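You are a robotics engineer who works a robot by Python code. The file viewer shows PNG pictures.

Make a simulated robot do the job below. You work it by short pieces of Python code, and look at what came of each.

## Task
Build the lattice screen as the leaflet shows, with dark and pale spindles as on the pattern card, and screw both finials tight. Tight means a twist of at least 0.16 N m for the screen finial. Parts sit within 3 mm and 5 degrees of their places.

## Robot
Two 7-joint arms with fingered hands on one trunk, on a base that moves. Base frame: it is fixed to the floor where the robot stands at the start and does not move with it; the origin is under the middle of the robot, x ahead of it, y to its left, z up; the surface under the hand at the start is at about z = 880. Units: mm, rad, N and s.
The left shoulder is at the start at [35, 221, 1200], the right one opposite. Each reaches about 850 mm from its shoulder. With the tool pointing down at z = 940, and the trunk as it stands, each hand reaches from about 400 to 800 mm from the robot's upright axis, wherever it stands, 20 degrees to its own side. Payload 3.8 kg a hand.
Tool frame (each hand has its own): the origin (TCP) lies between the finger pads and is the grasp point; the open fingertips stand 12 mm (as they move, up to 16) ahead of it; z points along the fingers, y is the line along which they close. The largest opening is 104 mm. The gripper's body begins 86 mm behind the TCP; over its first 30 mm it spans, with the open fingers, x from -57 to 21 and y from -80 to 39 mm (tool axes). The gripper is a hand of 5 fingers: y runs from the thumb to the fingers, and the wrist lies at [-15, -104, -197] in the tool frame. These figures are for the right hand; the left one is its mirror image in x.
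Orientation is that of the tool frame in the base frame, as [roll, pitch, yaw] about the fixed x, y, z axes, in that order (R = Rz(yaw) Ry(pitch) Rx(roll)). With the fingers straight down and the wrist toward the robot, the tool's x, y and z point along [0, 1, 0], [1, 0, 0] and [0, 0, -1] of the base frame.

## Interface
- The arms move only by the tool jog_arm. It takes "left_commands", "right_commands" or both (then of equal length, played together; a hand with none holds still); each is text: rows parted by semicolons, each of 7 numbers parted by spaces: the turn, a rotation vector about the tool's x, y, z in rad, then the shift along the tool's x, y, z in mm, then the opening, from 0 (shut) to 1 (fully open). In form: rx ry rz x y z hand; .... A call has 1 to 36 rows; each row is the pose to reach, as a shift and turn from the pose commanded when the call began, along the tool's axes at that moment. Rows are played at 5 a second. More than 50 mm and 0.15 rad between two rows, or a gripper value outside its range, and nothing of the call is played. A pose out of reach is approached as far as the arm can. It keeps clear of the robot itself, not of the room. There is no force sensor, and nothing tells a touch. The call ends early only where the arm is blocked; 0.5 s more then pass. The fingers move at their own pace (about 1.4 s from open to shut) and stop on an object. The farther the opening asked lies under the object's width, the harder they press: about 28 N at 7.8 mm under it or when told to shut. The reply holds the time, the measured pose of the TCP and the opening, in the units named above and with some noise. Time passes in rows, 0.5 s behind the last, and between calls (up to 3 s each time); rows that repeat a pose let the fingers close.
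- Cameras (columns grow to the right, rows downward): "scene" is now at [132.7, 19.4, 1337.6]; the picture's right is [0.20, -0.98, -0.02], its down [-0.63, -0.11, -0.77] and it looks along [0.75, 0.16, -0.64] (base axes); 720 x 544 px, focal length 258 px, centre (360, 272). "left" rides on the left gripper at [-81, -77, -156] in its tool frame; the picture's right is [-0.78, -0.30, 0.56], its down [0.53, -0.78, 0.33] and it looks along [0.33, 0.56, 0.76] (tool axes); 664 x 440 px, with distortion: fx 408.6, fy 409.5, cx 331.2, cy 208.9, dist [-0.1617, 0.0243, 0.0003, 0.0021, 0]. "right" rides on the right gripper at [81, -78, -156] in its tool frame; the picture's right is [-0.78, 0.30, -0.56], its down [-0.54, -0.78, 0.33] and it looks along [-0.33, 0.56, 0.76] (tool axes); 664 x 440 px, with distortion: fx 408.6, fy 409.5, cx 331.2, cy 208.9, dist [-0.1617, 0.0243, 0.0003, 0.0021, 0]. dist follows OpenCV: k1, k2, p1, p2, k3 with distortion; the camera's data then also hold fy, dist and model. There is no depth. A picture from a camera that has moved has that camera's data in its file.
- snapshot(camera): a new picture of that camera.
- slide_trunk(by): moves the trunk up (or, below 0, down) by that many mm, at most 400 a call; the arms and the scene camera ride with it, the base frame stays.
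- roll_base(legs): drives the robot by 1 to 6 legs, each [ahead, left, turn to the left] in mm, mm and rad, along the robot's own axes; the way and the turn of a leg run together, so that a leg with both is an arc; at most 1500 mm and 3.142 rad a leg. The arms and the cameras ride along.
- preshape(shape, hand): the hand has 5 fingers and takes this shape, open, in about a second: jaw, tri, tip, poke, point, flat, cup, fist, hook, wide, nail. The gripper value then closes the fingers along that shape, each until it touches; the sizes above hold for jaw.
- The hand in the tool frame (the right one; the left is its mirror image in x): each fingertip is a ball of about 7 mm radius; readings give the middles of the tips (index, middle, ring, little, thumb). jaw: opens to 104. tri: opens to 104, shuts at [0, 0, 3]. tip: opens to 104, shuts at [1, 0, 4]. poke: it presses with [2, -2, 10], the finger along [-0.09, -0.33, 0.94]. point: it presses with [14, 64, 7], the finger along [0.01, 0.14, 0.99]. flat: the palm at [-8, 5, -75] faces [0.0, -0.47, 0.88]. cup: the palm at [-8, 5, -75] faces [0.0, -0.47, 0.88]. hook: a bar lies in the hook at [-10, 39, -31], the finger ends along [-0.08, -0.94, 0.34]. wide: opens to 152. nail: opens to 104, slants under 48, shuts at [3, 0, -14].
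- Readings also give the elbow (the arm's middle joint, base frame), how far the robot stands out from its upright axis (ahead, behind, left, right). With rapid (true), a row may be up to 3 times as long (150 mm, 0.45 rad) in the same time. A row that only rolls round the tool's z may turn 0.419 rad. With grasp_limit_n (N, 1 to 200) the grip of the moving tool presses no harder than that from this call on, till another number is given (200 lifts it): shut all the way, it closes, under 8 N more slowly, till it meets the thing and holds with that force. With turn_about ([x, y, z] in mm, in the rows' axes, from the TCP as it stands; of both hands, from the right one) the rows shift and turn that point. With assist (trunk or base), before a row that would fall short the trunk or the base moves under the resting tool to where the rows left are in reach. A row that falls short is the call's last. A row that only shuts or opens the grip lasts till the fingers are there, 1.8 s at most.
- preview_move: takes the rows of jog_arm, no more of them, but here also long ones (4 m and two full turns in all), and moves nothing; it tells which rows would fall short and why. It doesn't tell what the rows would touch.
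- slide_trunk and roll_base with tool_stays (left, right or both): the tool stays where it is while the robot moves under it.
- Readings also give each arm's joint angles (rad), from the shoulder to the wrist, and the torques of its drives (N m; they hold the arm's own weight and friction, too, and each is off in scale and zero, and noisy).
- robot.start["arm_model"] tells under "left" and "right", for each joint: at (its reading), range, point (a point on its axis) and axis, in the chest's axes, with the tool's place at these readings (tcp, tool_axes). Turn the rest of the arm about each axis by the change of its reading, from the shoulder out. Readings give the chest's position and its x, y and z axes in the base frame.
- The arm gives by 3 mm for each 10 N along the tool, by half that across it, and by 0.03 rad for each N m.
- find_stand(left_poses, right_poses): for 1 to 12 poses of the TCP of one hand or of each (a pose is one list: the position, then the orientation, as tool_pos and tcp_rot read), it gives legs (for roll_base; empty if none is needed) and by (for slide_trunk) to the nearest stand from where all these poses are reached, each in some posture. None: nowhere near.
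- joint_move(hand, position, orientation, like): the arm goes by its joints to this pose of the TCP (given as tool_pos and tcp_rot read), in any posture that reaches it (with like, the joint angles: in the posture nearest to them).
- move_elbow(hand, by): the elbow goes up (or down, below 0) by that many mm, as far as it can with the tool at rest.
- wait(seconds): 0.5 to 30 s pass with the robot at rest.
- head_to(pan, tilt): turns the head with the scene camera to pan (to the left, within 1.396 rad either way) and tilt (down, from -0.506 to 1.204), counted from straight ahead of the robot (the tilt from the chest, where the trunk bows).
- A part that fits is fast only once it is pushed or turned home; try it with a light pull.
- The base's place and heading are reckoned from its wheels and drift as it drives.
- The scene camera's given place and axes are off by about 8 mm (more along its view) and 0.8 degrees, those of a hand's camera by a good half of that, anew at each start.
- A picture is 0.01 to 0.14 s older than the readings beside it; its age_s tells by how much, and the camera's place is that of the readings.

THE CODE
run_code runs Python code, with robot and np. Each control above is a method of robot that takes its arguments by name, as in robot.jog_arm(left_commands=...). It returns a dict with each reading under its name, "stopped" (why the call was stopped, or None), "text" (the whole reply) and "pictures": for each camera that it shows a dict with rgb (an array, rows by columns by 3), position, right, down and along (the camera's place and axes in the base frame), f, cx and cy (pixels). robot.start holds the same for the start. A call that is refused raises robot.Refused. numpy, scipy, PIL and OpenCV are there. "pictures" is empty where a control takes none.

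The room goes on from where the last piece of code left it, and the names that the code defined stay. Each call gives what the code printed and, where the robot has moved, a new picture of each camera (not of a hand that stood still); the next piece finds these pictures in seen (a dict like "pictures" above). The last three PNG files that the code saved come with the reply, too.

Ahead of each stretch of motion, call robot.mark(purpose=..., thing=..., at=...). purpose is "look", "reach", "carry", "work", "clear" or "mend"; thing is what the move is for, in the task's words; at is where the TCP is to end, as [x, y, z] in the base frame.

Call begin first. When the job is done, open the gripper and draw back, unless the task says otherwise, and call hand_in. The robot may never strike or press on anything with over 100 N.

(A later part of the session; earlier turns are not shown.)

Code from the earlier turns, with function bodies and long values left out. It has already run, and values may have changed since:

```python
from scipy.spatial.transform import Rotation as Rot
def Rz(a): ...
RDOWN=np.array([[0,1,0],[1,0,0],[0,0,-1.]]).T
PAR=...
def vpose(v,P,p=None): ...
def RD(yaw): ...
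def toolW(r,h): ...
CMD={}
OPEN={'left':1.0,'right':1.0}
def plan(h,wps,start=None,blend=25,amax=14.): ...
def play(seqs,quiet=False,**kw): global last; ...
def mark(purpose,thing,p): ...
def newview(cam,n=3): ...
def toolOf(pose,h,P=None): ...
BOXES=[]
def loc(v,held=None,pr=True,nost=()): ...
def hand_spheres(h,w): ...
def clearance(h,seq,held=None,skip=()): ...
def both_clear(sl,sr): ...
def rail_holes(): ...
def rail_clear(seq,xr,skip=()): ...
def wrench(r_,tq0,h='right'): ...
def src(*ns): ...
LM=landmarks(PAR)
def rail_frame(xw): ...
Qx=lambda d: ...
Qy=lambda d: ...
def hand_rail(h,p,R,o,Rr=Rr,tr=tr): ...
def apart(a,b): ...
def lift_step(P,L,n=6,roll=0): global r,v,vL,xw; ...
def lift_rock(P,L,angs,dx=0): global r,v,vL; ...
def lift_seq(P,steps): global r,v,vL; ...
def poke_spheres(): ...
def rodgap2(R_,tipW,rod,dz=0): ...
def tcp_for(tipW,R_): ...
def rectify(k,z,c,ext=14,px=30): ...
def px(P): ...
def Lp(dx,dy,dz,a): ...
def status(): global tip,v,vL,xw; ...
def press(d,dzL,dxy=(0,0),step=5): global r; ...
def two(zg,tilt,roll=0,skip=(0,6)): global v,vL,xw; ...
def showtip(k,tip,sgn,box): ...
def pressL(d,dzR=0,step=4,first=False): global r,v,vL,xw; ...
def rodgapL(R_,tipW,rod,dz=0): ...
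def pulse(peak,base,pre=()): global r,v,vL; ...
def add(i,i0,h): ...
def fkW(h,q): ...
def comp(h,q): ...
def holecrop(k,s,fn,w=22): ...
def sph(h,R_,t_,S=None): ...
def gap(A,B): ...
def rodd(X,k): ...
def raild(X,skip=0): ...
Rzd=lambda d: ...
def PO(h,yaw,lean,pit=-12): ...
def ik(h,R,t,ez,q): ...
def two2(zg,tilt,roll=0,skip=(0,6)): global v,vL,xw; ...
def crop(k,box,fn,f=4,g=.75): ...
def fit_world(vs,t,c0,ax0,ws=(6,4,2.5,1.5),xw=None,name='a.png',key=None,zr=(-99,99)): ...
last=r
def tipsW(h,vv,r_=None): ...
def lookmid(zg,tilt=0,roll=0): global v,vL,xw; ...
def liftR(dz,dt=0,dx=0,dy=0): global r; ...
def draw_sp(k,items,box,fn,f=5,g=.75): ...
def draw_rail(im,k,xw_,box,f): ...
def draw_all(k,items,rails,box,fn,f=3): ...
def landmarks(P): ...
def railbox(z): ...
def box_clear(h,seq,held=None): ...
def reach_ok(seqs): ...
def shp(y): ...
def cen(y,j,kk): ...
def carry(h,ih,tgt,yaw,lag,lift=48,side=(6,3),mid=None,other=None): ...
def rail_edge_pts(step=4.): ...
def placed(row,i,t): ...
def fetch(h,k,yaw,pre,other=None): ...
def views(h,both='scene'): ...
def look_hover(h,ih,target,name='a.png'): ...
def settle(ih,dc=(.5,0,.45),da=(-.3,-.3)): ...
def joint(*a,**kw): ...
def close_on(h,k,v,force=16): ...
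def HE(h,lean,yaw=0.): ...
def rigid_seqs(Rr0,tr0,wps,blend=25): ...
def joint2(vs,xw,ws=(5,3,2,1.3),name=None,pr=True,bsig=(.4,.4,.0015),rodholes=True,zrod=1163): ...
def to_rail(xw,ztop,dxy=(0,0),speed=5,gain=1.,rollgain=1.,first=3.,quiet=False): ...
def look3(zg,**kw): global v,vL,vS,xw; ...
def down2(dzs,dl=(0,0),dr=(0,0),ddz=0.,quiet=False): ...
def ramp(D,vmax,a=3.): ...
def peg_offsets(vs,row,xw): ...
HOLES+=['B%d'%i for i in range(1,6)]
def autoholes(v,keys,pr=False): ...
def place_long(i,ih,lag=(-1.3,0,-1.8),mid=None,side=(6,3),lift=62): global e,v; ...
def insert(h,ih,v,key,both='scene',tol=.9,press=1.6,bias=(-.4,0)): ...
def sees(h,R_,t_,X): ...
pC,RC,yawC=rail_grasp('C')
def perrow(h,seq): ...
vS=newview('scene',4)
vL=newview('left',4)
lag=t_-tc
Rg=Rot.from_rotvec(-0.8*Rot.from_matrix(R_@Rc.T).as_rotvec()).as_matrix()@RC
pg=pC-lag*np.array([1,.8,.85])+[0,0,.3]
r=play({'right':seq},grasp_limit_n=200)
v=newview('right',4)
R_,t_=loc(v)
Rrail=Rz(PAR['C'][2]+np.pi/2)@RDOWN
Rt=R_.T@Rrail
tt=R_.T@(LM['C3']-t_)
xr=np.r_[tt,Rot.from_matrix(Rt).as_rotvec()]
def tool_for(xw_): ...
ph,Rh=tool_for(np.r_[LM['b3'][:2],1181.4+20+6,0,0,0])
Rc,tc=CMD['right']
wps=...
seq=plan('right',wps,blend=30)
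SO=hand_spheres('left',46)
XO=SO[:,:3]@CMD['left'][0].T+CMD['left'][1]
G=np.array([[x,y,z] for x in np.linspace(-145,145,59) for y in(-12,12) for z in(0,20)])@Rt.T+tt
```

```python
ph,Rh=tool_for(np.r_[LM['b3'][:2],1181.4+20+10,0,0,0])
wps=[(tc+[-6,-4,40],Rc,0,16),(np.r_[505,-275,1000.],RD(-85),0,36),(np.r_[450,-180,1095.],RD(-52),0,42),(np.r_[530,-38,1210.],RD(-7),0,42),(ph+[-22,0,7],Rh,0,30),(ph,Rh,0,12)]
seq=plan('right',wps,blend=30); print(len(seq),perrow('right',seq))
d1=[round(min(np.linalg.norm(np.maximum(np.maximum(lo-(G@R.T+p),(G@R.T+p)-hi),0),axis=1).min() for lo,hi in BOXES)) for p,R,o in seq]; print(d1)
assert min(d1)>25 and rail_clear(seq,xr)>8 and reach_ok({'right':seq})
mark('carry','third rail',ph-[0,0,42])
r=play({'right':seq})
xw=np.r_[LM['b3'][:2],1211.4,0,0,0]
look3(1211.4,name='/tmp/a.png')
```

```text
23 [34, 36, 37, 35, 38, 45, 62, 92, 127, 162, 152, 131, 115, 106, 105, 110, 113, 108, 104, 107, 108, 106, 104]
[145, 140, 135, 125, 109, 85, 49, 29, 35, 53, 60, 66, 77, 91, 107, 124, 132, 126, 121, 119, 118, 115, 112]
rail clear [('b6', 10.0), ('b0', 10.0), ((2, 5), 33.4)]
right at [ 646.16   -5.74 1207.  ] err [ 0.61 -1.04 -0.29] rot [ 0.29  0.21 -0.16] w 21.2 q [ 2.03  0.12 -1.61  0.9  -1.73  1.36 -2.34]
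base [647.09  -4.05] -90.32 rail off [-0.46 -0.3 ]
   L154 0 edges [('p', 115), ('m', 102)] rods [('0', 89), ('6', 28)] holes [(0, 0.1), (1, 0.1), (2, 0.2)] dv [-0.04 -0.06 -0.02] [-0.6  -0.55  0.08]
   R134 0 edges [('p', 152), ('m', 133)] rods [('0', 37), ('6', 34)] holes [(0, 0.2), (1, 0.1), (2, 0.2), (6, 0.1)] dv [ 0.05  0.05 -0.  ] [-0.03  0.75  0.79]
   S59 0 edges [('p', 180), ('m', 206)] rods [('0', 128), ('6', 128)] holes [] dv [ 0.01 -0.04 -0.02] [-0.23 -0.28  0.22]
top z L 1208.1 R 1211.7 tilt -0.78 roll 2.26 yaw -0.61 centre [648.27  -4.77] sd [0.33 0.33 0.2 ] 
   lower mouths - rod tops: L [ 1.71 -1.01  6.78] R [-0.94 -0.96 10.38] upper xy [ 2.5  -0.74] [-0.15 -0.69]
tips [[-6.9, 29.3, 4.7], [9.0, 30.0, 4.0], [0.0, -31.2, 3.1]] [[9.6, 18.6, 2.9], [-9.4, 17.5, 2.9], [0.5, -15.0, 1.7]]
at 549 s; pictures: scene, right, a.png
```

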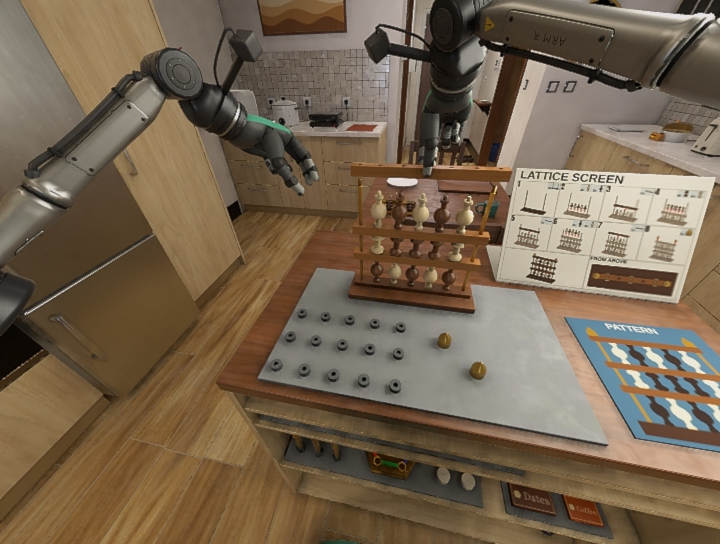

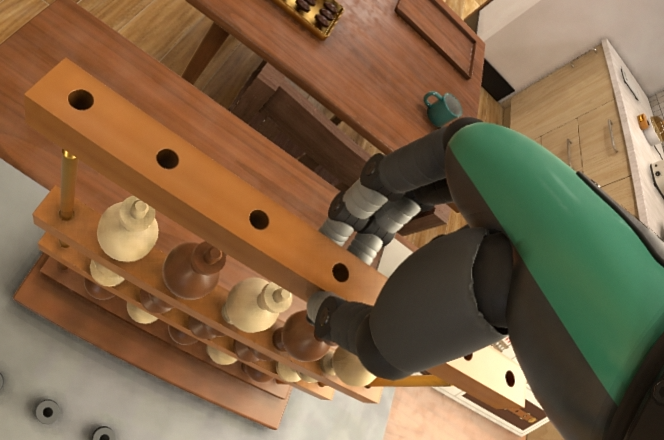

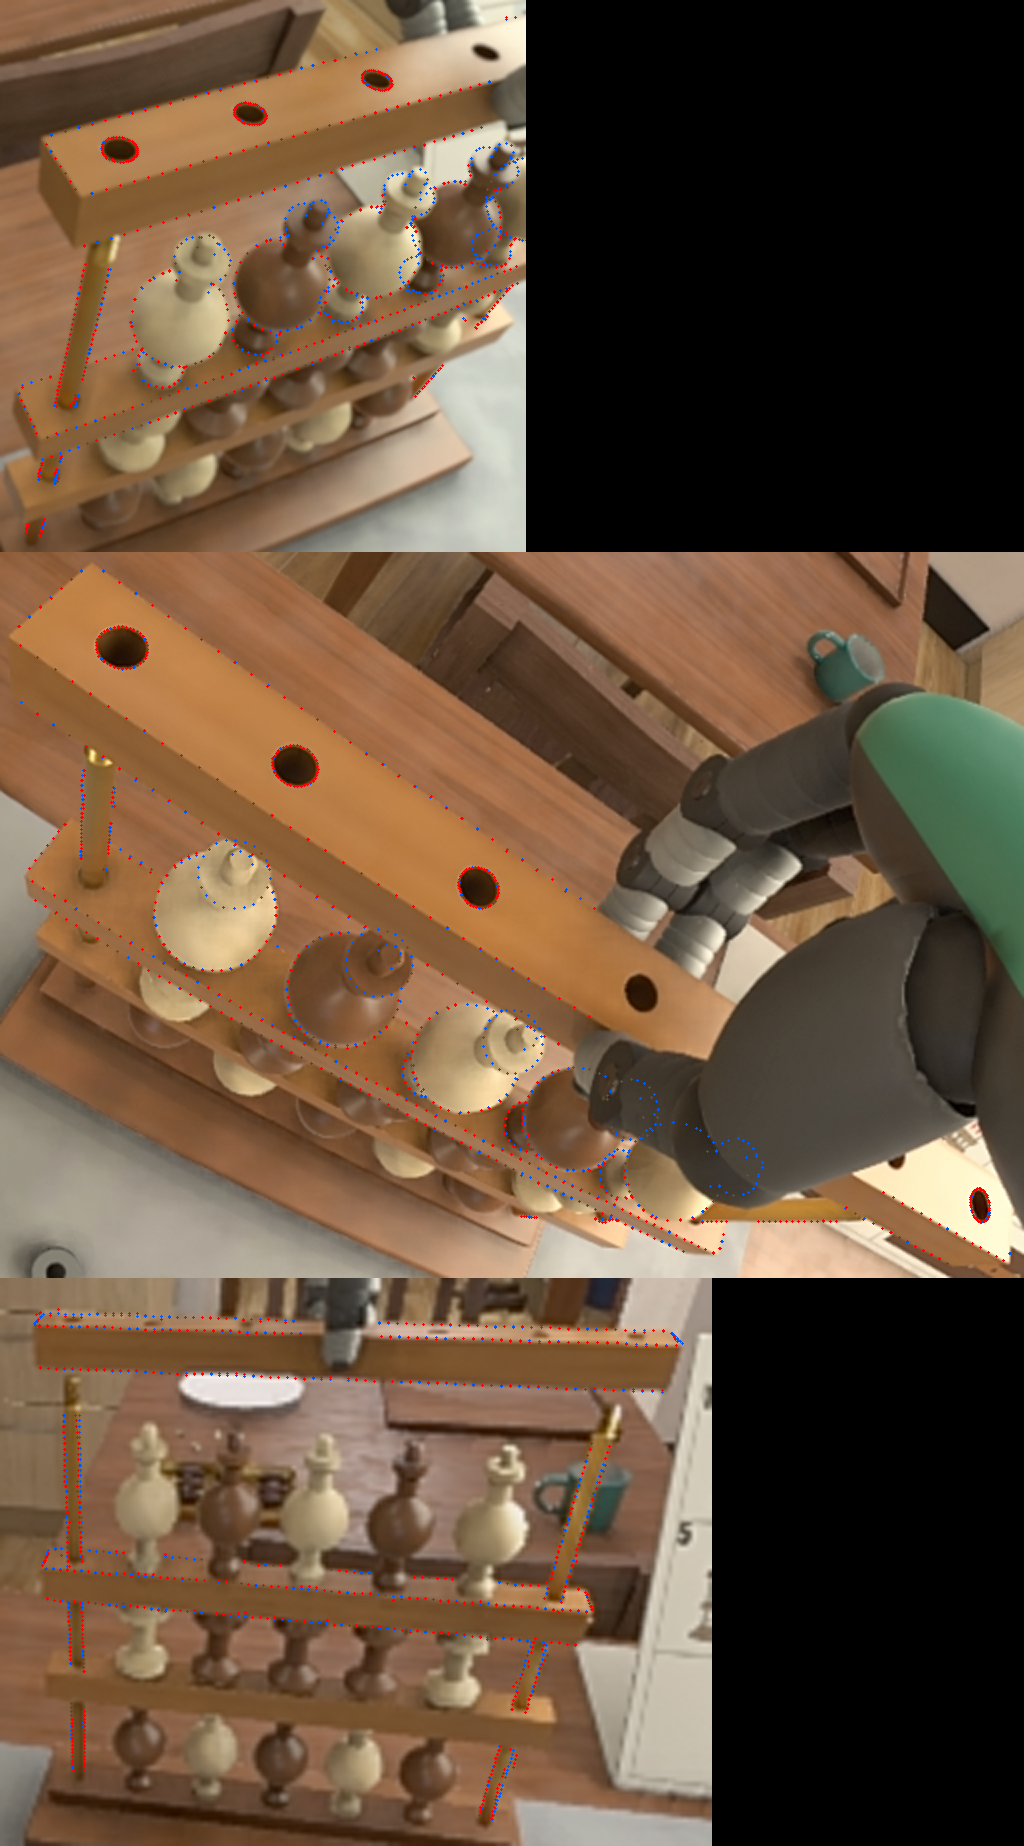

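```python
xw=joint2([vL,v,vS],xw,ws=(2,1.3))
look3(1210,ws=(3,2,1.3))
po=peg_offsets([vL,v],2,xw)
R_,t_=toolOf(vpose(v,PAR),'right'); Rr,tr=rail_frame(xw); print('in hand',R_.T@(tr-t_),np.degrees(Rot.from_matrix(R_.T@Rr).as_rotvec()))
print('tool-cmd',t_-CMD['right'][1],np.degrees(Rot.from_matrix(R_@CMD['right'][0].T).as_rotvec()))
```

```text
base [646.96  -4.07] -90.35 rail off [-0.47 -0.29]
   L154 0 edges [('p', 115), ('m', 102)] rods [('0', 89), ('6', 28)] holes [(0, 0.1), (1, 0.1), (2, 0.2)] dv [-0.05 -0.06 -0.01] [-0.6  -0.51  0.02]
   R134 0 edges [('p', 152), ('m', 133)] rods [('0', 38), ('6', 34)] holes [(0, 0.2), (1, 0.1), (2, 0.2), (6, 0.1)] dv [0.04 0.05 0.01] [-0.06  0.82  0.74]
   S59 0 edges [('p', 180), ('m', 204)] rods [('0', 129), ('6', 128)] holes [] dv [ 0.01 -0.04 -0.01] [-0.24 -0.23  0.15]
top z L 1208.1 R 1211.7 tilt -0.78 roll 2.28 yaw -0.60 centre [648.14  -4.79] sd [0.33 0.33 0.2 ] 
   lower mouths - rod tops: L [ 1.69 -1.01  6.77] R [-0.93 -0.96 10.38] upper xy [ 2.49 -0.75] [-0.13 -0.69]
base [646.87  -4.09] -90.36 rail off [-0.47 -0.28]
   L155 0 edges [('p', 116), ('m', 104)] rods [('0', 89), ('6', 29)] holes [(0, 0.1), (1, 0.1), (2, 0.3)] dv [-0.05 -0.05 -0.  ] [-0.57 -0.46 -0.01]
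   R135 0 edges [('p', 155), ('m', 134)] rods [('0', 38), ('6', 35)] holes [(0, 0.2), (1, 0.1), (2, 0.2)] dv [0.03 0.07 0.02] [-0.14  0.89  0.66]
   S60 0 edges [('p', 183), ('m', 206)] rods [('0', 129), ('6', 130)] holes [] dv [ 0.   -0.04 -0.01] [-0.23 -0.19  0.11]
top z L 1208.1 R 1211.7 tilt -0.76 roll 2.28 yaw -0.57 centre [648.06  -4.77] sd [0.33 0.33 0.2 ] 
   lower mouths - rod tops: L [ 1.64 -0.97  6.78] R [-0.85 -0.92 10.3 ] upper xy [ 2.44 -0.71] [-0.05 -0.66]
tips [[-6.9, 29.3, 4.7], [9.0, 30.0, 4.0], [0.0, -31.2, 3.1]] [[9.6, 18.6, 2.9], [-9.4, 17.5, 2.9], [0.5, -15.0, 1.7]]
pegs off their rod line [[-0.5, -0.2], [-1.1, 0.1], [-0.3, -0.7], [-0.8, 0.2], [-0.6, -0.2]] mean [-0.66 -0.17]
in hand [ 1.07  1.72 -4.5 ] [ 1.9  -0.42  0.93]
tool-cmd [ 0.76 -1.16 -1.87] [ 0.17  0.04 -0.09]
at 549 s; pictures: none, as the robot has not moved
```

```python
def railR(xw,ztop,dxy=(0,0),speed=4,gain=.85,rgain=.9,quiet=False,zs=None):
    Rr,tr=rail_frame(xw); xt=np.r_[xw[:2]+gain*(LM['b3'][:2]+dxy-xw[:2]),ztop,xw[3:]*(1-rgain)]; Rn,tn=rail_frame(xt)
    Rc,tc=CMD['right']; D=Rn@Rr.T; p1=D@(tc-tr)+tn; R1=D@Rc; dz=tr[2]-ztop
    zs=ramp(dz,speed) if zs is None else zs; seq=[]
    for i,z in enumerate(zs):
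        u=min(1,(i+1)/2); Ri=Rot.from_rotvec(u*Rot.from_matrix(D).as_rotvec()).as_matrix()@Rc
        seq.append((tc+u*(p1+[0,0,dz]-tc)-[0,0,z],Ri,0))
    return play({'right':seq},quiet=quiet)
r=railR(xw,1181.4+20+2.7,dxy=(-.1,0))
look3(1204,ws=(4,2.5,1.8,1.3))
```

```text
right at [ 645.15   -4.18 1200.4 ] err [ 0.61 -0.06 -1.  ] rot [ 0.18  0.14 -0.1 ] w 21.2 q [ 2.02  0.16 -1.62  1.   -1.76  1.32 -2.28]
base [646.79  -4.15] -90.35 rail off [-0.39 -0.41]
   L156 0 edges [('p', 121), ('m', 108)] rods [('0', 85), ('6', 30)] holes [(0, 0.2), (1, 0.1), (2, 0.3)] dv [-0.05 -0.05 -0.01] [-0.26 -0.56 -0.04]
   R136 0 edges [('p', 153), ('m', 126)] rods [('0', 45), ('6', 44)] holes [(0, 0.2), (1, 0.1), (2, 0.2)] dv [-0.01  0.03  0.02] [-0.95  0.66  1.07]
   S61 0 edges [('p', 176), ('m', 196)] rods [('0', 129), ('6', 126)] holes [] dv [ 0.01 -0.03  0.01] [-0.11 -0.19 -0.15]
top z L 1203.9 R 1204.0 tilt -0.03 roll 0.07 yaw -0.11 centre [646.95  -3.34] sd [0.34 0.33 0.21] 
   lower mouths - rod tops: L [0.38 0.8  2.51] R [-0.12  0.8   2.66] upper xy [0.4  0.81] [-0.1   0.81]
tips [[-6.9, 29.3, 4.7], [9.0, 30.0, 4.0], [0.0, -31.2, 3.1]] [[9.6, 18.6, 2.9], [-9.4, 17.5, 2.9], [0.5, -15.0, 1.7]]
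at 549 s; pictures: scene, right
```

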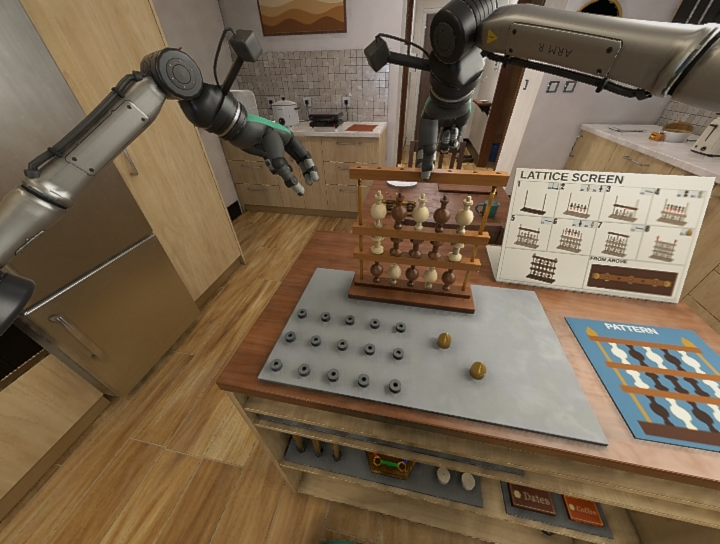

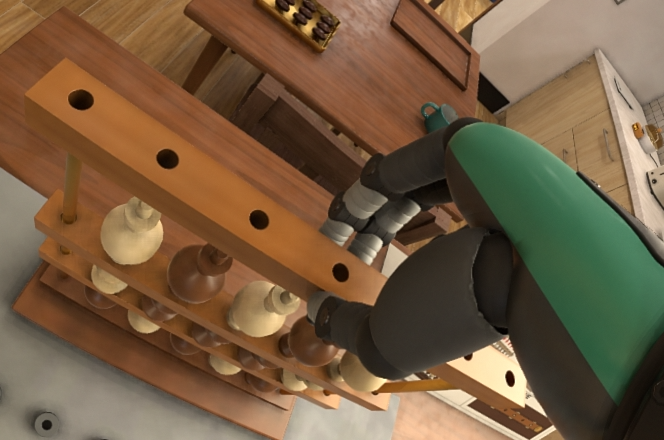

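```python
tq0=np.array(last['right_joint torques'])
r=railR(xw,1204-5.5,dxy=(-.05,0),gain=.8,zs=[.6,1.4,2.6,4,5.5])
wrench(r,tq0); look3(1198.5,ws=(4,2.5,1.8,1.3))
```

```text
right at [ 644.31   -4.71 1194.4 ] err [-0.08  0.06 -1.5 ] rot [ 0.15  0.2  -0.2 ] w 21.2 q [ 2.02  0.17 -1.63  1.02 -1.76  1.31 -2.27]
hand exerts F [-0.68 -1.33 -0.61] M [ 0.16 -0.04  0.14] sd [1.31 0.98 0.93 0.19 0.26 0.13]
base [646.72  -4.13] -90.33 rail off [-0.39 -0.37]
   L157 0 edges [('p', 117), ('m', 105)] rods [('0', 77), ('6', 31)] holes [(0, 0.1), (1, 0.1), (2, 0.2)] dv [-0.01 -0.05  0.01] [-0.33 -0.26 -0.06]
   R137 0 edges [('p', 151), ('m', 129)] rods [('0', 40), ('6', 44)] holes [(0, 0.2), (1, 0.1), (2, 0.2)] dv [-0.06  0.04 -0.01] [0.44 0.23 0.16]
   S62 0 edges [('p', 178), ('m', 197)] rods [('0', 130), ('6', 130)] holes [] dv [ 0.01 -0.04  0.  ] [-0.19 -0.17 -0.05]
top z L 1195.5 R 1201.2 tilt -1.27 roll -0.12 yaw 0.03 centre [645.95  -3.79] sd [0.33 0.33 0.21] 
   lower mouths - rod tops: L [-0.78 -0.14 -5.83] R [-0.67 -0.08 -0.15] upper xy [-0.82  0.31] [-0.71  0.37]
tips [[-6.9, 29.3, 4.7], [9.0, 30.0, 4.0], [0.0, -31.2, 3.1]] [[6.6, 18.1, 3.0], [-9.4, 17.5, 2.9], [0.3, -14.8, 1.6]]
at 551 s; pictures: scene, right
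```

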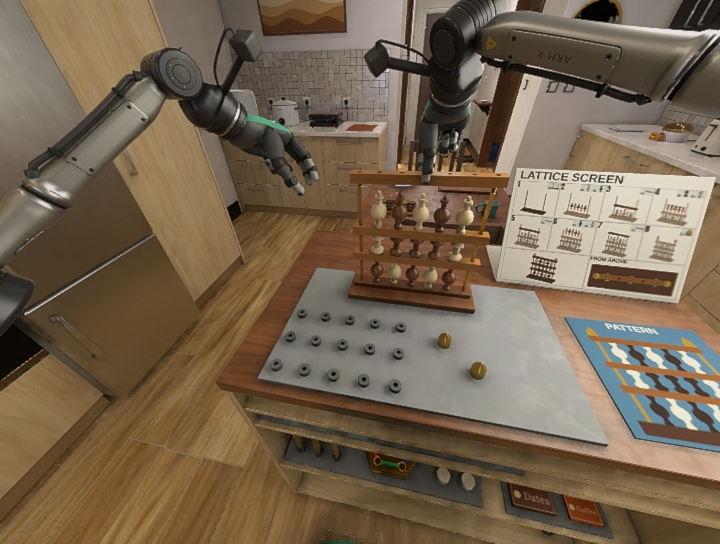

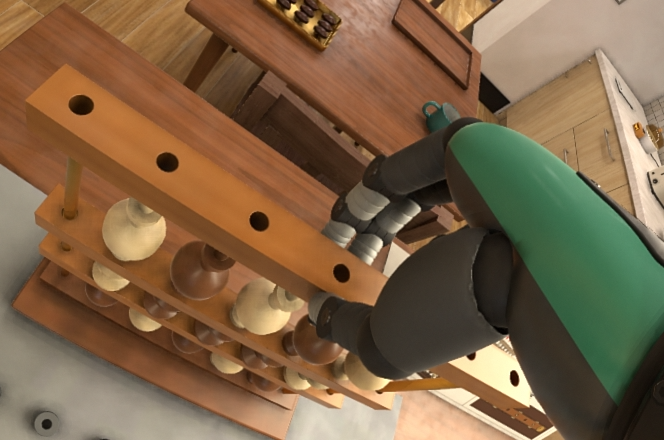

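```python
def about(h,c,D,dp):
    Rc,tc=CMD[h]; return D@(tc-c)+c+dp,D@Rc
Rr,tr=rail_frame(xw); cen_=tr-[0,0,20]
seq=[]
for dx,tl in ((.6,0),(.95,0),(.95,.4),(.95,.85),(.95,1.27)):
    p,R=about('right',cen_,Qx(tl),np.array([dx,0,0])); seq.append((p,R,0))
r=play({'right':seq}); wrench(r,tq0); look3(1198.3,ws=(4,2.5,1.8,1.3))
```

```text
right at [ 646.95   -6.48 1197.1 ] err [ 1.61 -1.32  1.23] rot [ 0.32 -0.02 -0.26] w 21.2 q [ 2.01  0.19 -1.62  1.03 -1.76  1.3  -2.26]
hand exerts F [-0.39 -0.65 -0.05] M [ 0.12 -0.04  0.16] sd [1.31 0.98 0.93 0.19 0.26 0.13]
base [646.67  -4.14] -90.23 rail off [-0.17 -0.11]
   L158 0 edges [('p', 118), ('m', 44)] rods [('0', 82), ('6', 29)] holes [(0, 1.3), (1, 1.5), (2, 0.8)] dv [-0.   -0.01  0.09] [ 0.37 -0.34  2.78]
   R138 0 edges [('p', 148), ('m', 43)] rods [('0', 46), ('6', 42)] holes [(0, 0.2), (1, 1.6), (2, 0.6)] dv [-0.09 -0.   -0.07] [-0.38  0.4  -0.79]
   S63 0 edges [('p', 173), ('m', 72)] rods [('0', 130), ('6', 130)] holes [] dv [ 0.01 -0.04 -0.  ] [-0.34 -0.3  -0.27]
top z L 1198.1 R 1203.5 tilt -1.36 roll -8.04 yaw -1.30 centre [644.96  -3.84] sd [0.37 0.34 0.29] 
   lower mouths - rod tops: L [ 4.18 -0.28 -3.12] R [-2.02 -0.13  2.36] upper xy [1.39 0.22] [-4.81  0.38]
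tips [[-6.9, 29.3, 4.7], [9.0, 30.0, 4.0], [0.0, -31.2, 3.1]] [[6.6, 18.1, 3.0], [-9.4, 17.5, 2.9], [0.3, -14.8, 1.6]]
at 552 s; pictures: scene
```

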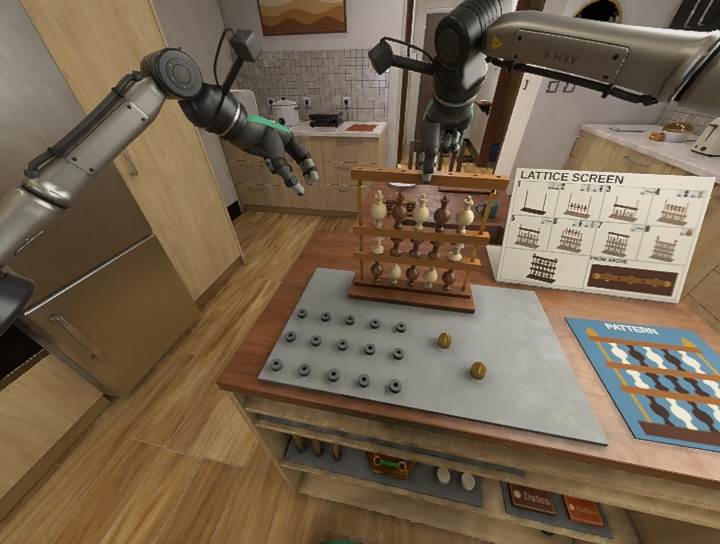

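```python
b_save=PAR['b'].copy(); 
for k in (vL,v,vS): PAR['v'+k]=np.zeros(6)
xw=joint2([vL,v,vS],np.r_[LM['b3'][:2]+[1.5,-1],1201.5,0,0,0],ws=(7,5,3,2,1.3),name='/tmp/a.png')
crop(vS,(335,150,525,260),'/tmp/b.png',5)
```

```text
base [646.8   -4.22] -90.29 rail off [-0.36 -0.39]
   L158 0 edges [('p', 114), ('m', 99)] rods [('0', 83), ('6', 27)] holes [(0, 0.2), (1, 0.2), (2, 0.1)] dv [-0.04 -0.06  0.  ] [-0.25 -0.6  -0.02]
   R138 0 edges [('p', 148), ('m', 123)] rods [('0', 46), ('6', 43)] holes [(0, 0.2), (1, 0.1), (2, 0.2)] dv [-0.04  0.04 -0.06] [-0.75  1.08 -0.04]
   S63 0 edges [('p', 173), ('m', 200)] rods [('0', 130), ('6', 130)] holes [] dv [ 0.01 -0.03 -0.01] [-0.23 -0.13 -0.08]
top z L 1201.4 R 1197.7 tilt 0.83 roll -0.33 yaw -0.34 centre [647.24  -5.57] sd [0.34 0.33 0.21] 
   lower mouths - rod tops: L [ 1.32 -1.08  0.01] R [-0.21 -1.04 -3.72] upper xy [ 1.2  -1.37] [-0.32 -1.33]
at 552 s; pictures: a.png, b.png
```

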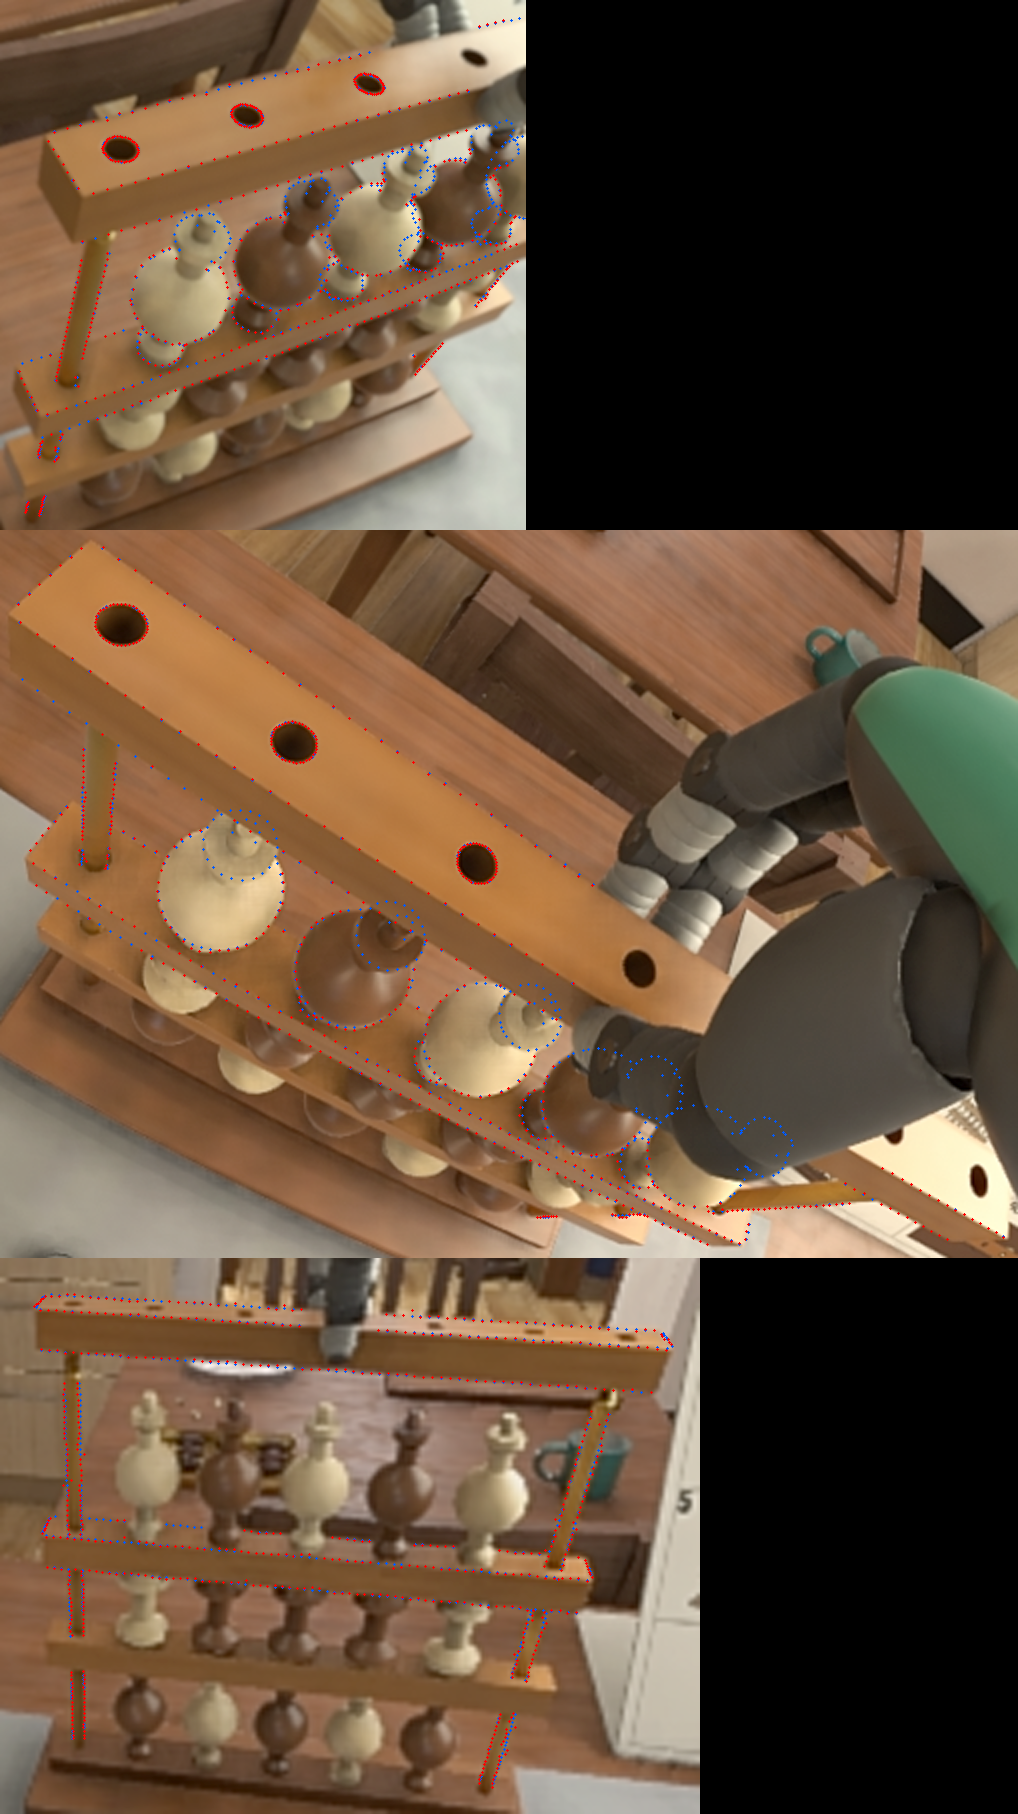

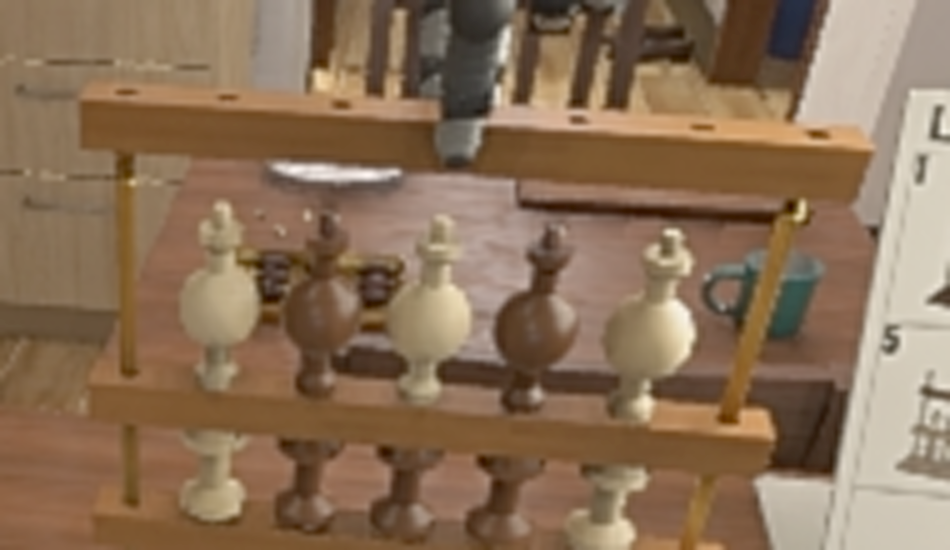

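```python
Rr,tr=rail_frame(xw); cen_=tr-[0,0,20]
seq=[]
for dy,yw,tl,dz in ((.3,.2,0,0),(.45,.36,-.1,-.1),(.45,.36,-.35,-.3),(.45,.36,-.6,-.6)):
    p,R=about('right',cen_,Rzd(yw)@Qx(tl),np.array([0.05,dy,dz])); seq.append((p,R,0))
r=play({'right':seq}); wrench(r,tq0)
def look4(zg,tilt=0.,**kw):
    global vL,v,vS,xw
    vL=newview('left',4); v=newview('right',4); vS=newview('scene',4)
    xw=joint2([vL,v,vS],np.r_[LM['b3'][:2],zg,np.radians(tilt),0,0],ws=(7,5,3,2,1.3),**kw)
    print('tips',np.array(last['right_fingertips'])[[0,1,4]].tolist())
zg=np.mean([1201.4,1197.7])+(toolW(r,'right')[1][2]-1197.1); look4(zg)
```

```text
right at [ 645.58   -5.85 1195.  ] err [ 0.2  -1.3  -0.27] rot [ 0.23 -0.08 -0.05] w 21.2 q [ 2.01  0.18 -1.62  1.03 -1.76  1.3  -2.27]
hand exerts F [-0.57 -0.68 -0.29] M [0.13 0.1  0.13] sd [1.32 0.98 0.93 0.19 0.26 0.13]
base [646.9   -4.27] -90.33 rail off [-0.39 -0.39]
   L159 0 edges [('p', 116), ('m', 108)] rods [('0', 78), ('6', 28)] holes [(0, 0.2), (1, 0.2), (2, 0.2)] dv [-0.04 -0.05 -0.01] [-0.32 -0.53 -0.01]
   R139 0 edges [('p', 152), ('m', 126)] rods [('0', 42), ('6', 45)] holes [(0, 0.2), (1, 0.0), (2, 0.2)] dv [0.02 0.02 0.01] [-0.58  1.3  -0.17]
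   S64 0 edges [('p', 181), ('m', 208)] rods [('0', 131), ('6', 127)] holes [] dv [ 0.01 -0.03  0.  ] [-0.12 -0.26  0.1 ]
top z L 1198.9 R 1197.4 tilt 0.33 roll -0.29 yaw 0.27 centre [647.52  -5.01] sd [0.34 0.33 0.2 ] 
   lower mouths - rod tops: L [ 0.12 -0.63 -2.5 ] R [ 1.32 -0.63 -3.98] upper xy [ 0.02 -0.74] [ 1.22 -0.74]
tips [[6.6, 18.1, 3.0], [-9.4, 17.5, 2.9], [0.3, -14.8, 1.6]]
at 553 s; pictures: scene
```

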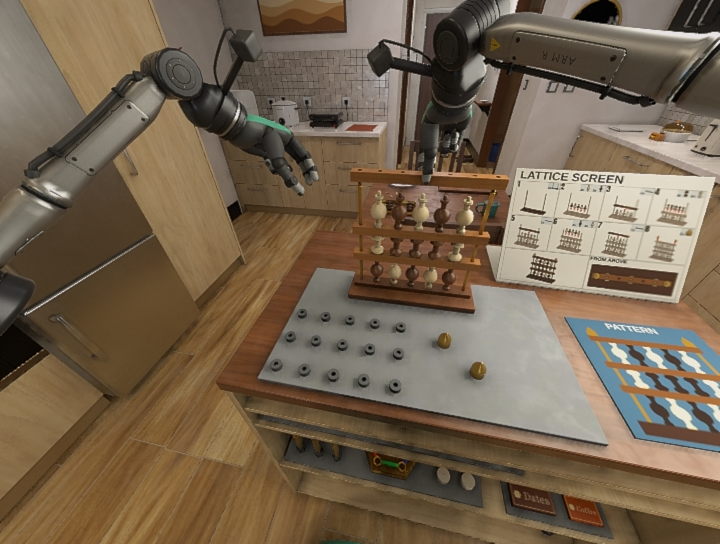

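```python
def stepR(dz,dx=0,dy=0,yw=0,tl=0,ro=0,vmax=3.,look=True):
    global r
    Rr,tr=rail_frame(xw); c=tr-[0,0,12]; z0=toolW(last,'right')[1][2]; seq=[]; zs=ramp(dz,vmax,a=1.5)
    for i,z in enumerate(zs):
        u=min(1,(i+1)/min(2,len(zs))); p,R=about('right',c,Rzd(yw*u)@Qx(tl*u)@Qy(ro*u),np.array([dx*u,dy*u,-z])); seq.append((p,R,0))
    r=play({'right':seq}); wrench(r,tq0)
    if look: look4(xw[2]+toolW(r,'right')[1][2]-z0)
stepR(6.5,dx=-.25,dy=.1,yw=-.14,tl=-.25)
```

```text
right at [ 645.6    -4.14 1187.6 ] err [ 0.46  0.26 -1.17] rot [ 0.48 -0.08  0.09] w 21.2 q [ 2.    0.19 -1.63  1.05 -1.77  1.29 -2.26]
hand exerts F [-0.94 -1.02  0.35] M [ 0.18 -0.04  0.19] sd [1.32 0.98 0.92 0.19 0.26 0.13]
base [646.86  -4.16] -90.33 rail off [-0.41 -0.41]
   L160 0 edges [('p', 114), ('m', 109)] rods [('0', 77), ('6', 29)] holes [(0, 0.1), (1, 0.1), (2, 0.2)] dv [-0.01 -0.04 -0.02] [-0.43 -0.32 -0.03]
   R140 0 edges [('p', 152), ('m', 134)] rods [('0', 33), ('6', 44)] holes [(0, 0.1), (1, 0.1), (2, 0.2)] dv [-0.01  0.03  0.02] [0.56 0.83 0.22]
   S65 0 edges [('p', 180), ('m', 201)] rods [('0', 127), ('6', 126)] holes [] dv [ 0.01 -0.03  0.01] [-0.16 -0.21  0.02]
top z L 1192.3 R 1190.7 tilt 0.37 roll -0.43 yaw 0.29 centre [646.85  -4.05] sd [0.33 0.33 0.2 ] 
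   lower mouths - rod tops: L [-0.52  0.24 -9.05] R [  0.79   0.24 -10.71] upper xy [-0.67  0.11] [0.64 0.11]
tips [[6.6, 18.1, 3.0], [-9.4, 17.5, 2.9], [0.3, -14.8, 1.6]]
at 554 s; pictures: scene, right
```

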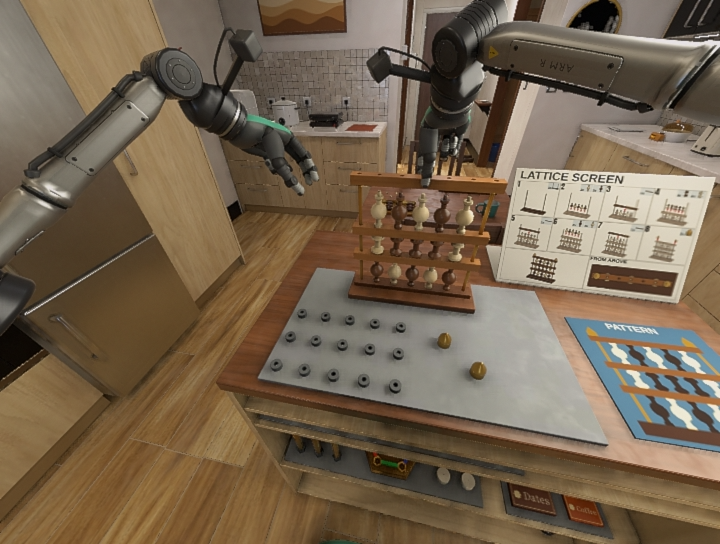

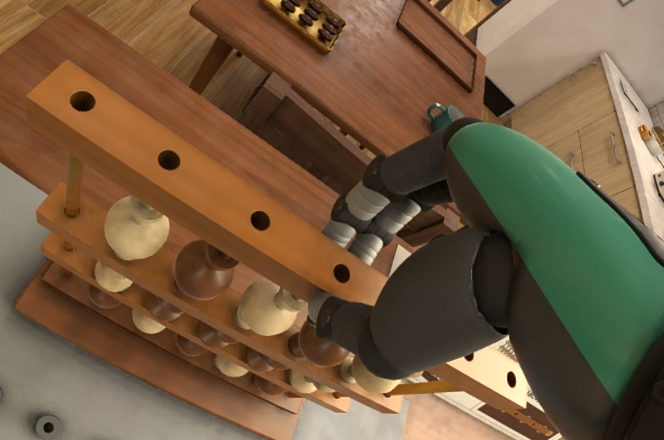

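```python
stepR(8.5,dx=-.1,dy=-.1,yw=-.2,tl=-.25,ro=.2); po=peg_offsets([vL,v],2,xw)
```

```text
right at [ 643.96   -6.18 1179.6 ] err [-1.11 -1.73 -0.67] rot [ 0.38  0.05 -0.16] w 20.1 q [ 2.    0.19 -1.64  1.05 -1.78  1.29 -2.25]
hand exerts F [-0.44 -0.17 -1.26] M [0.11 0.12 0.15] sd [1.32 0.98 0.92 0.19 0.26 0.13]
base [646.94  -4.28] -90.32 rail off [-0.43 -0.41]
   L161 0 edges [('p', 113), ('m', 108)] rods [('0', 72), ('6', 27)] holes [(0, 0.2), (1, 0.1), (2, 0.2)] dv [-0.02 -0.05 -0.01] [-0.22 -0.54 -0.01]
   R141 0 edges [('p', 153), ('m', 133)] rods [('0', 39), ('6', 34)] holes [(0, 0.2), (1, 0.1), (2, 0.2)] dv [-0.05  0.03  0.02] [-0.92  0.95 -0.32]
   S66 0 edges [('p', 176), ('m', 196)] rods [('0', 124), ('6', 118)] holes [] dv [ 0.01 -0.03  0.  ] [-0.07 -0.3   0.19]
top z L 1187.7 R 1179.6 tilt 1.80 roll -0.51 yaw 0.16 centre [646.45  -4.63] sd [0.33 0.33 0.21] 
   lower mouths - rod tops: L [ -0.7    0.21 -13.7 ] R [  0.07   0.34 -21.74] upper xy [-0.88 -0.41] [-0.11 -0.29]
tips [[9.2, 18.2, 2.9], [-9.4, 17.5, 2.9], [0.3, -14.8, 1.6]]
pegs off their rod line [[-0.5, -0.3], [-1.0, -0.3], [-0.3, -0.9], [-0.6, 0.0], [-0.5, -0.1]] mean [-0.59 -0.32]
at 555 s; pictures: scene, right
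```

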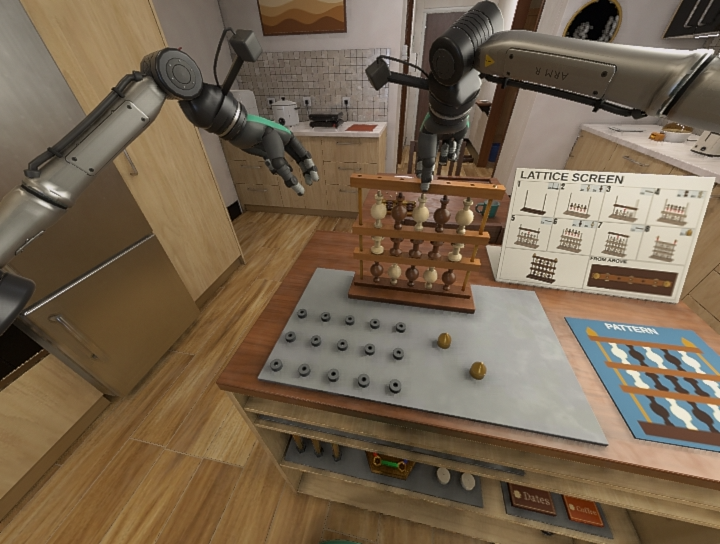

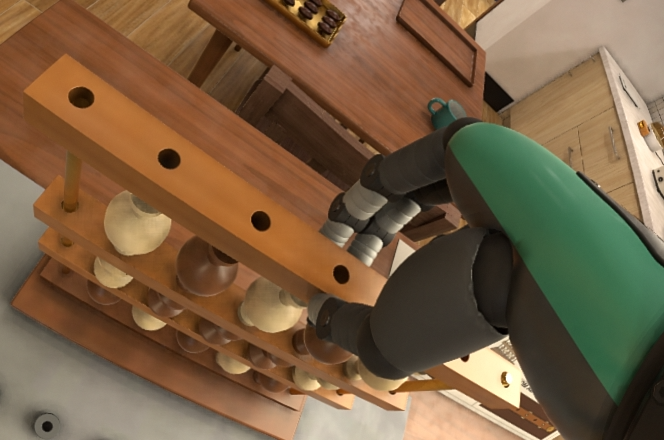

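```python
print('tool by vision',toolOf(vpose(v,PAR),'right')[1]-CMD['right'][1])
Rr,tr=rail_frame(xw); cen_=tr-[0,0,15]; z0=toolW(last,'right')[1][2]
seq=[]
for dx,dy,yw,tl in ((.4,.2,-.08,0),(.65,.35,-.16,-.3),(.65,.35,-.16,-.7),(.65,.35,-.16,-1.1)):
    p,R=about('right',cen_,Rzd(yw)@Qx(tl),np.array([dx,dy,0])); seq.append((p,R,0))
r=play({'right':seq}); wrench(r,tq0)
look4(xw[2]+toolW(r,'right')[1][2]-z0,tilt=.6); print('tool by vision',toolOf(vpose(v,PAR),'right')[1]-CMD['right'][1])
```

```text
tool by vision [ 0.37 -0.6  -1.09]
right at [ 645.19   -4.09 1180.7 ] err [-0.53 -0.21  0.43] rot [ 0.45  0.1  -0.35] w 20.4 q [ 2.    0.17 -1.64  1.03 -1.78  1.3  -2.25]
hand exerts F [0.2  0.43 0.2 ] M [0.11 0.1  0.26] sd [1.32 0.98 0.92 0.19 0.26 0.13]
base [646.86  -4.28] -90.36 rail off [-0.42 -0.36]
   L162 0 edges [('p', 118), ('m', 109)] rods [('0', 66), ('6', 29)] holes [(0, 0.2), (1, 0.1), (2, 0.2)] dv [-0.03 -0.03 -0.01] [-0.38 -0.46  0.06]
   R142 0 edges [('p', 153), ('m', 134)] rods [('0', 32), ('6', 35)] holes [(0, 0.2), (1, 0.1), (2, 0.1)] dv [ 0.    0.02 -0.04] [-0.19  0.66  0.33]
   S67 0 edges [('p', 179), ('m', 193)] rods [('0', 125), ('6', 117)] holes [] dv [ 0.01 -0.02  0.02] [-0.06 -0.25  0.04]
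top z L 1187.6 R 1180.1 tilt 1.68 roll -0.55 yaw 0.40 centre [646.89  -4.45] sd [0.33 0.33 0.21] 
   lower mouths - rod tops: L [ -0.7    0.36 -13.72] R [  1.13   0.47 -21.23] upper xy [-0.89 -0.23] [ 0.94 -0.12]
tips [[8.2, 17.4, 3.1], [-8.6, 16.8, 3.1], [0.4, -16.2, 1.6]]
tool by vision [ 0.4  -0.79 -0.65]
at 556 s; pictures: scene
```

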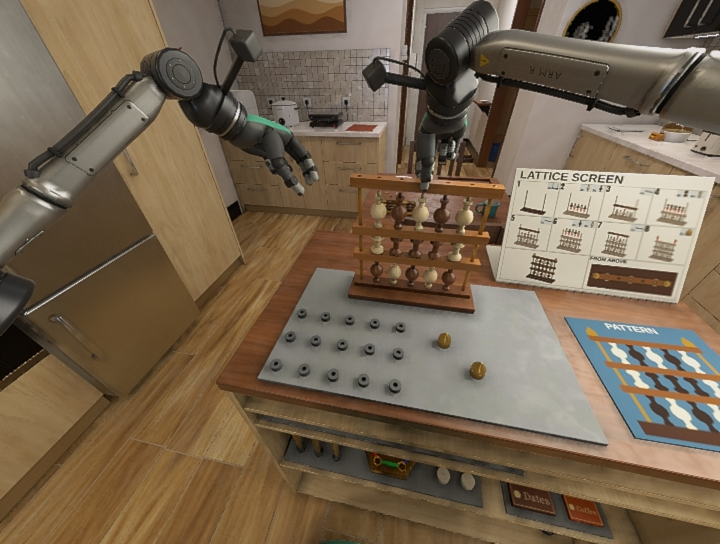

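```python
Rr,tr=rail_frame(xw); cen_=tr-[0,0,15]; z0=toolW(last,'right')[1][2]
seq=[]
for dz,yw in ((1.,-.05),(2.,-.12),(2.6,-.15)):
    p,R=about('right',cen_,Rzd(yw),np.array([0,0,dz])); seq.append((p,R,0))
r=play({'right':seq}); wrench(r,tq0)
look4(xw[2]+toolW(r,'right')[1][2]-z0,tilt=.8); print('tool by vision',toolOf(vpose(v,PAR),'right')[1]-CMD['right'][1])
```

```text
right at [ 646.15   -5.21 1182.8 ] err [ 0.43 -1.33 -0.07] rot [ 0.4  -0.02 -0.25] w 20.5 q [ 2.    0.17 -1.64  1.03 -1.78  1.3  -2.25]
hand exerts F [-1.16  0.93  0.43] M [-0.06  0.09  0.12] sd [1.32 0.98 0.93 0.19 0.26 0.13]
base [646.72  -4.31] -90.36 rail off [-0.41 -0.39]
   L163 0 edges [('p', 112), ('m', 108)] rods [('0', 73), ('6', 31)] holes [(0, 0.2), (1, 0.1), (2, 0.1)] dv [-0.02 -0.03  0.01] [-0.32 -0.35  0.  ]
   R143 0 edges [('p', 148), ('m', 130)] rods [('0', 32), ('6', 37)] holes [(0, 0.2), (1, 0.1), (2, 0.1), (6, 0.1)] dv [0.04 0.01 0.02] [-0.22  0.2   0.66]
   S68 0 edges [('p', 176), ('m', 200)] rods [('0', 127), ('6', 119)] holes [] dv [ 0.01 -0.03  0.  ] [-0.07 -0.16 -0.03]
top z L 1187.6 R 1185.7 tilt 0.40 roll -0.76 yaw 0.29 centre [646.51  -4.11] sd [0.33 0.33 0.2 ] 
   lower mouths - rod tops: L [ -0.59   0.35 -13.82] R [  0.7    0.35 -15.63] upper xy [-0.85  0.2 ] [0.44 0.21]
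tips [[8.2, 17.4, 3.1], [-8.6, 16.8, 3.1], [0.4, -16.2, 1.6]]
tool by vision [ 0.08 -0.68 -0.64]
at 557 s; pictures: scene
```

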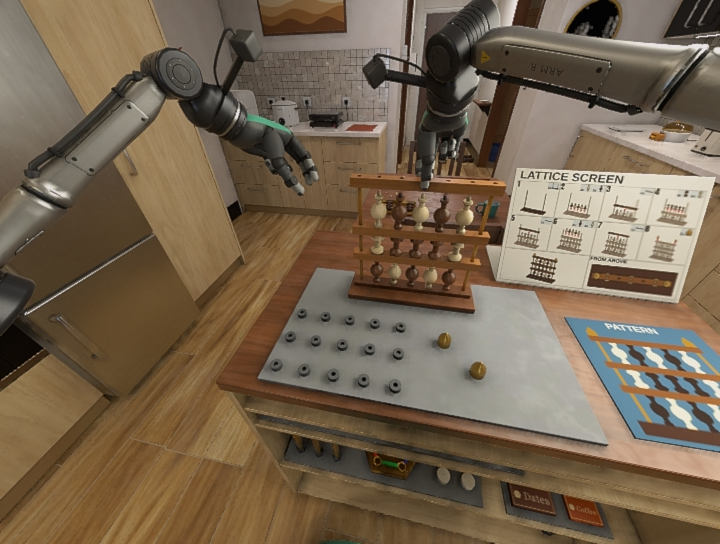

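```python
Rr,tr=rail_frame(xw); cR=tr+Rr@rail_holes()[6]-[0,0,15]; z0=toolW(last,'right')[1][2]
seq=[]
for tl,yw,dy in ((.25,-.03,0),(.45,-.1,-.15),(.5,-.17,-.25)):
    p,R=about('right',cR,Rzd(yw)@Qx(tl),np.array([0,dy,0])); seq.append((p,R,0))
r=play({'right':seq}); wrench(r,tq0)
look4(xw[2]+1.1,tilt=.8); print('tool by vision',toolOf(vpose(v,PAR),'right')[1]-CMD['right'][1])
```

```text
right at [ 646.69   -5.2  1183.2 ] err [ 0.59 -0.96 -0.79] rot [ 0.3   0.16 -0.14] w 20.5 q [ 2.    0.17 -1.64  1.02 -1.77  1.3  -2.26]
hand exerts F [-0.2   0.72  0.32] M [0.05 0.02 0.16] sd [1.32 0.98 0.93 0.19 0.26 0.13]
base [646.66  -4.41] -90.36 rail off [-0.45 -0.35]
   L164 0 edges [('p', 118), ('m', 108)] rods [('0', 70), ('6', 31)] holes [(0, 0.2), (1, 0.0), (2, 0.2)] dv [-0.05 -0.06  0.05] [-0.01 -0.73 -0.2 ]
   R144 0 edges [('p', 150), ('m', 130)] rods [('0', 31), ('6', 38)] holes [(0, 0.2), (1, 0.1), (2, 0.2), (6, 0.1)] dv [ 0.02  0.11 -0.08] [-1.42  0.31  0.64]
   S69 0 edges [('p', 176), ('m', 193)] rods [('0', 127), ('6', 121)] holes [] dv [ 0.01 -0.03  0.05] [ 0.01 -0.1  -0.03]
top z L 1188.2 R 1185.7 tilt 0.56 roll -0.57 yaw 0.29 centre [646.91  -4.36] sd [0.33 0.33 0.21] 
   lower mouths - rod tops: L [ -0.21   0.24 -13.16] R [  1.1    0.25 -15.65] upper xy [-0.4   0.05] [0.9  0.06]
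tips [[8.2, 17.4, 3.1], [-8.6, 16.8, 3.1], [0.4, -16.2, 1.6]]
tool by vision [ 0.12 -0.57 -1.4 ]
at 558 s; pictures: scene
```

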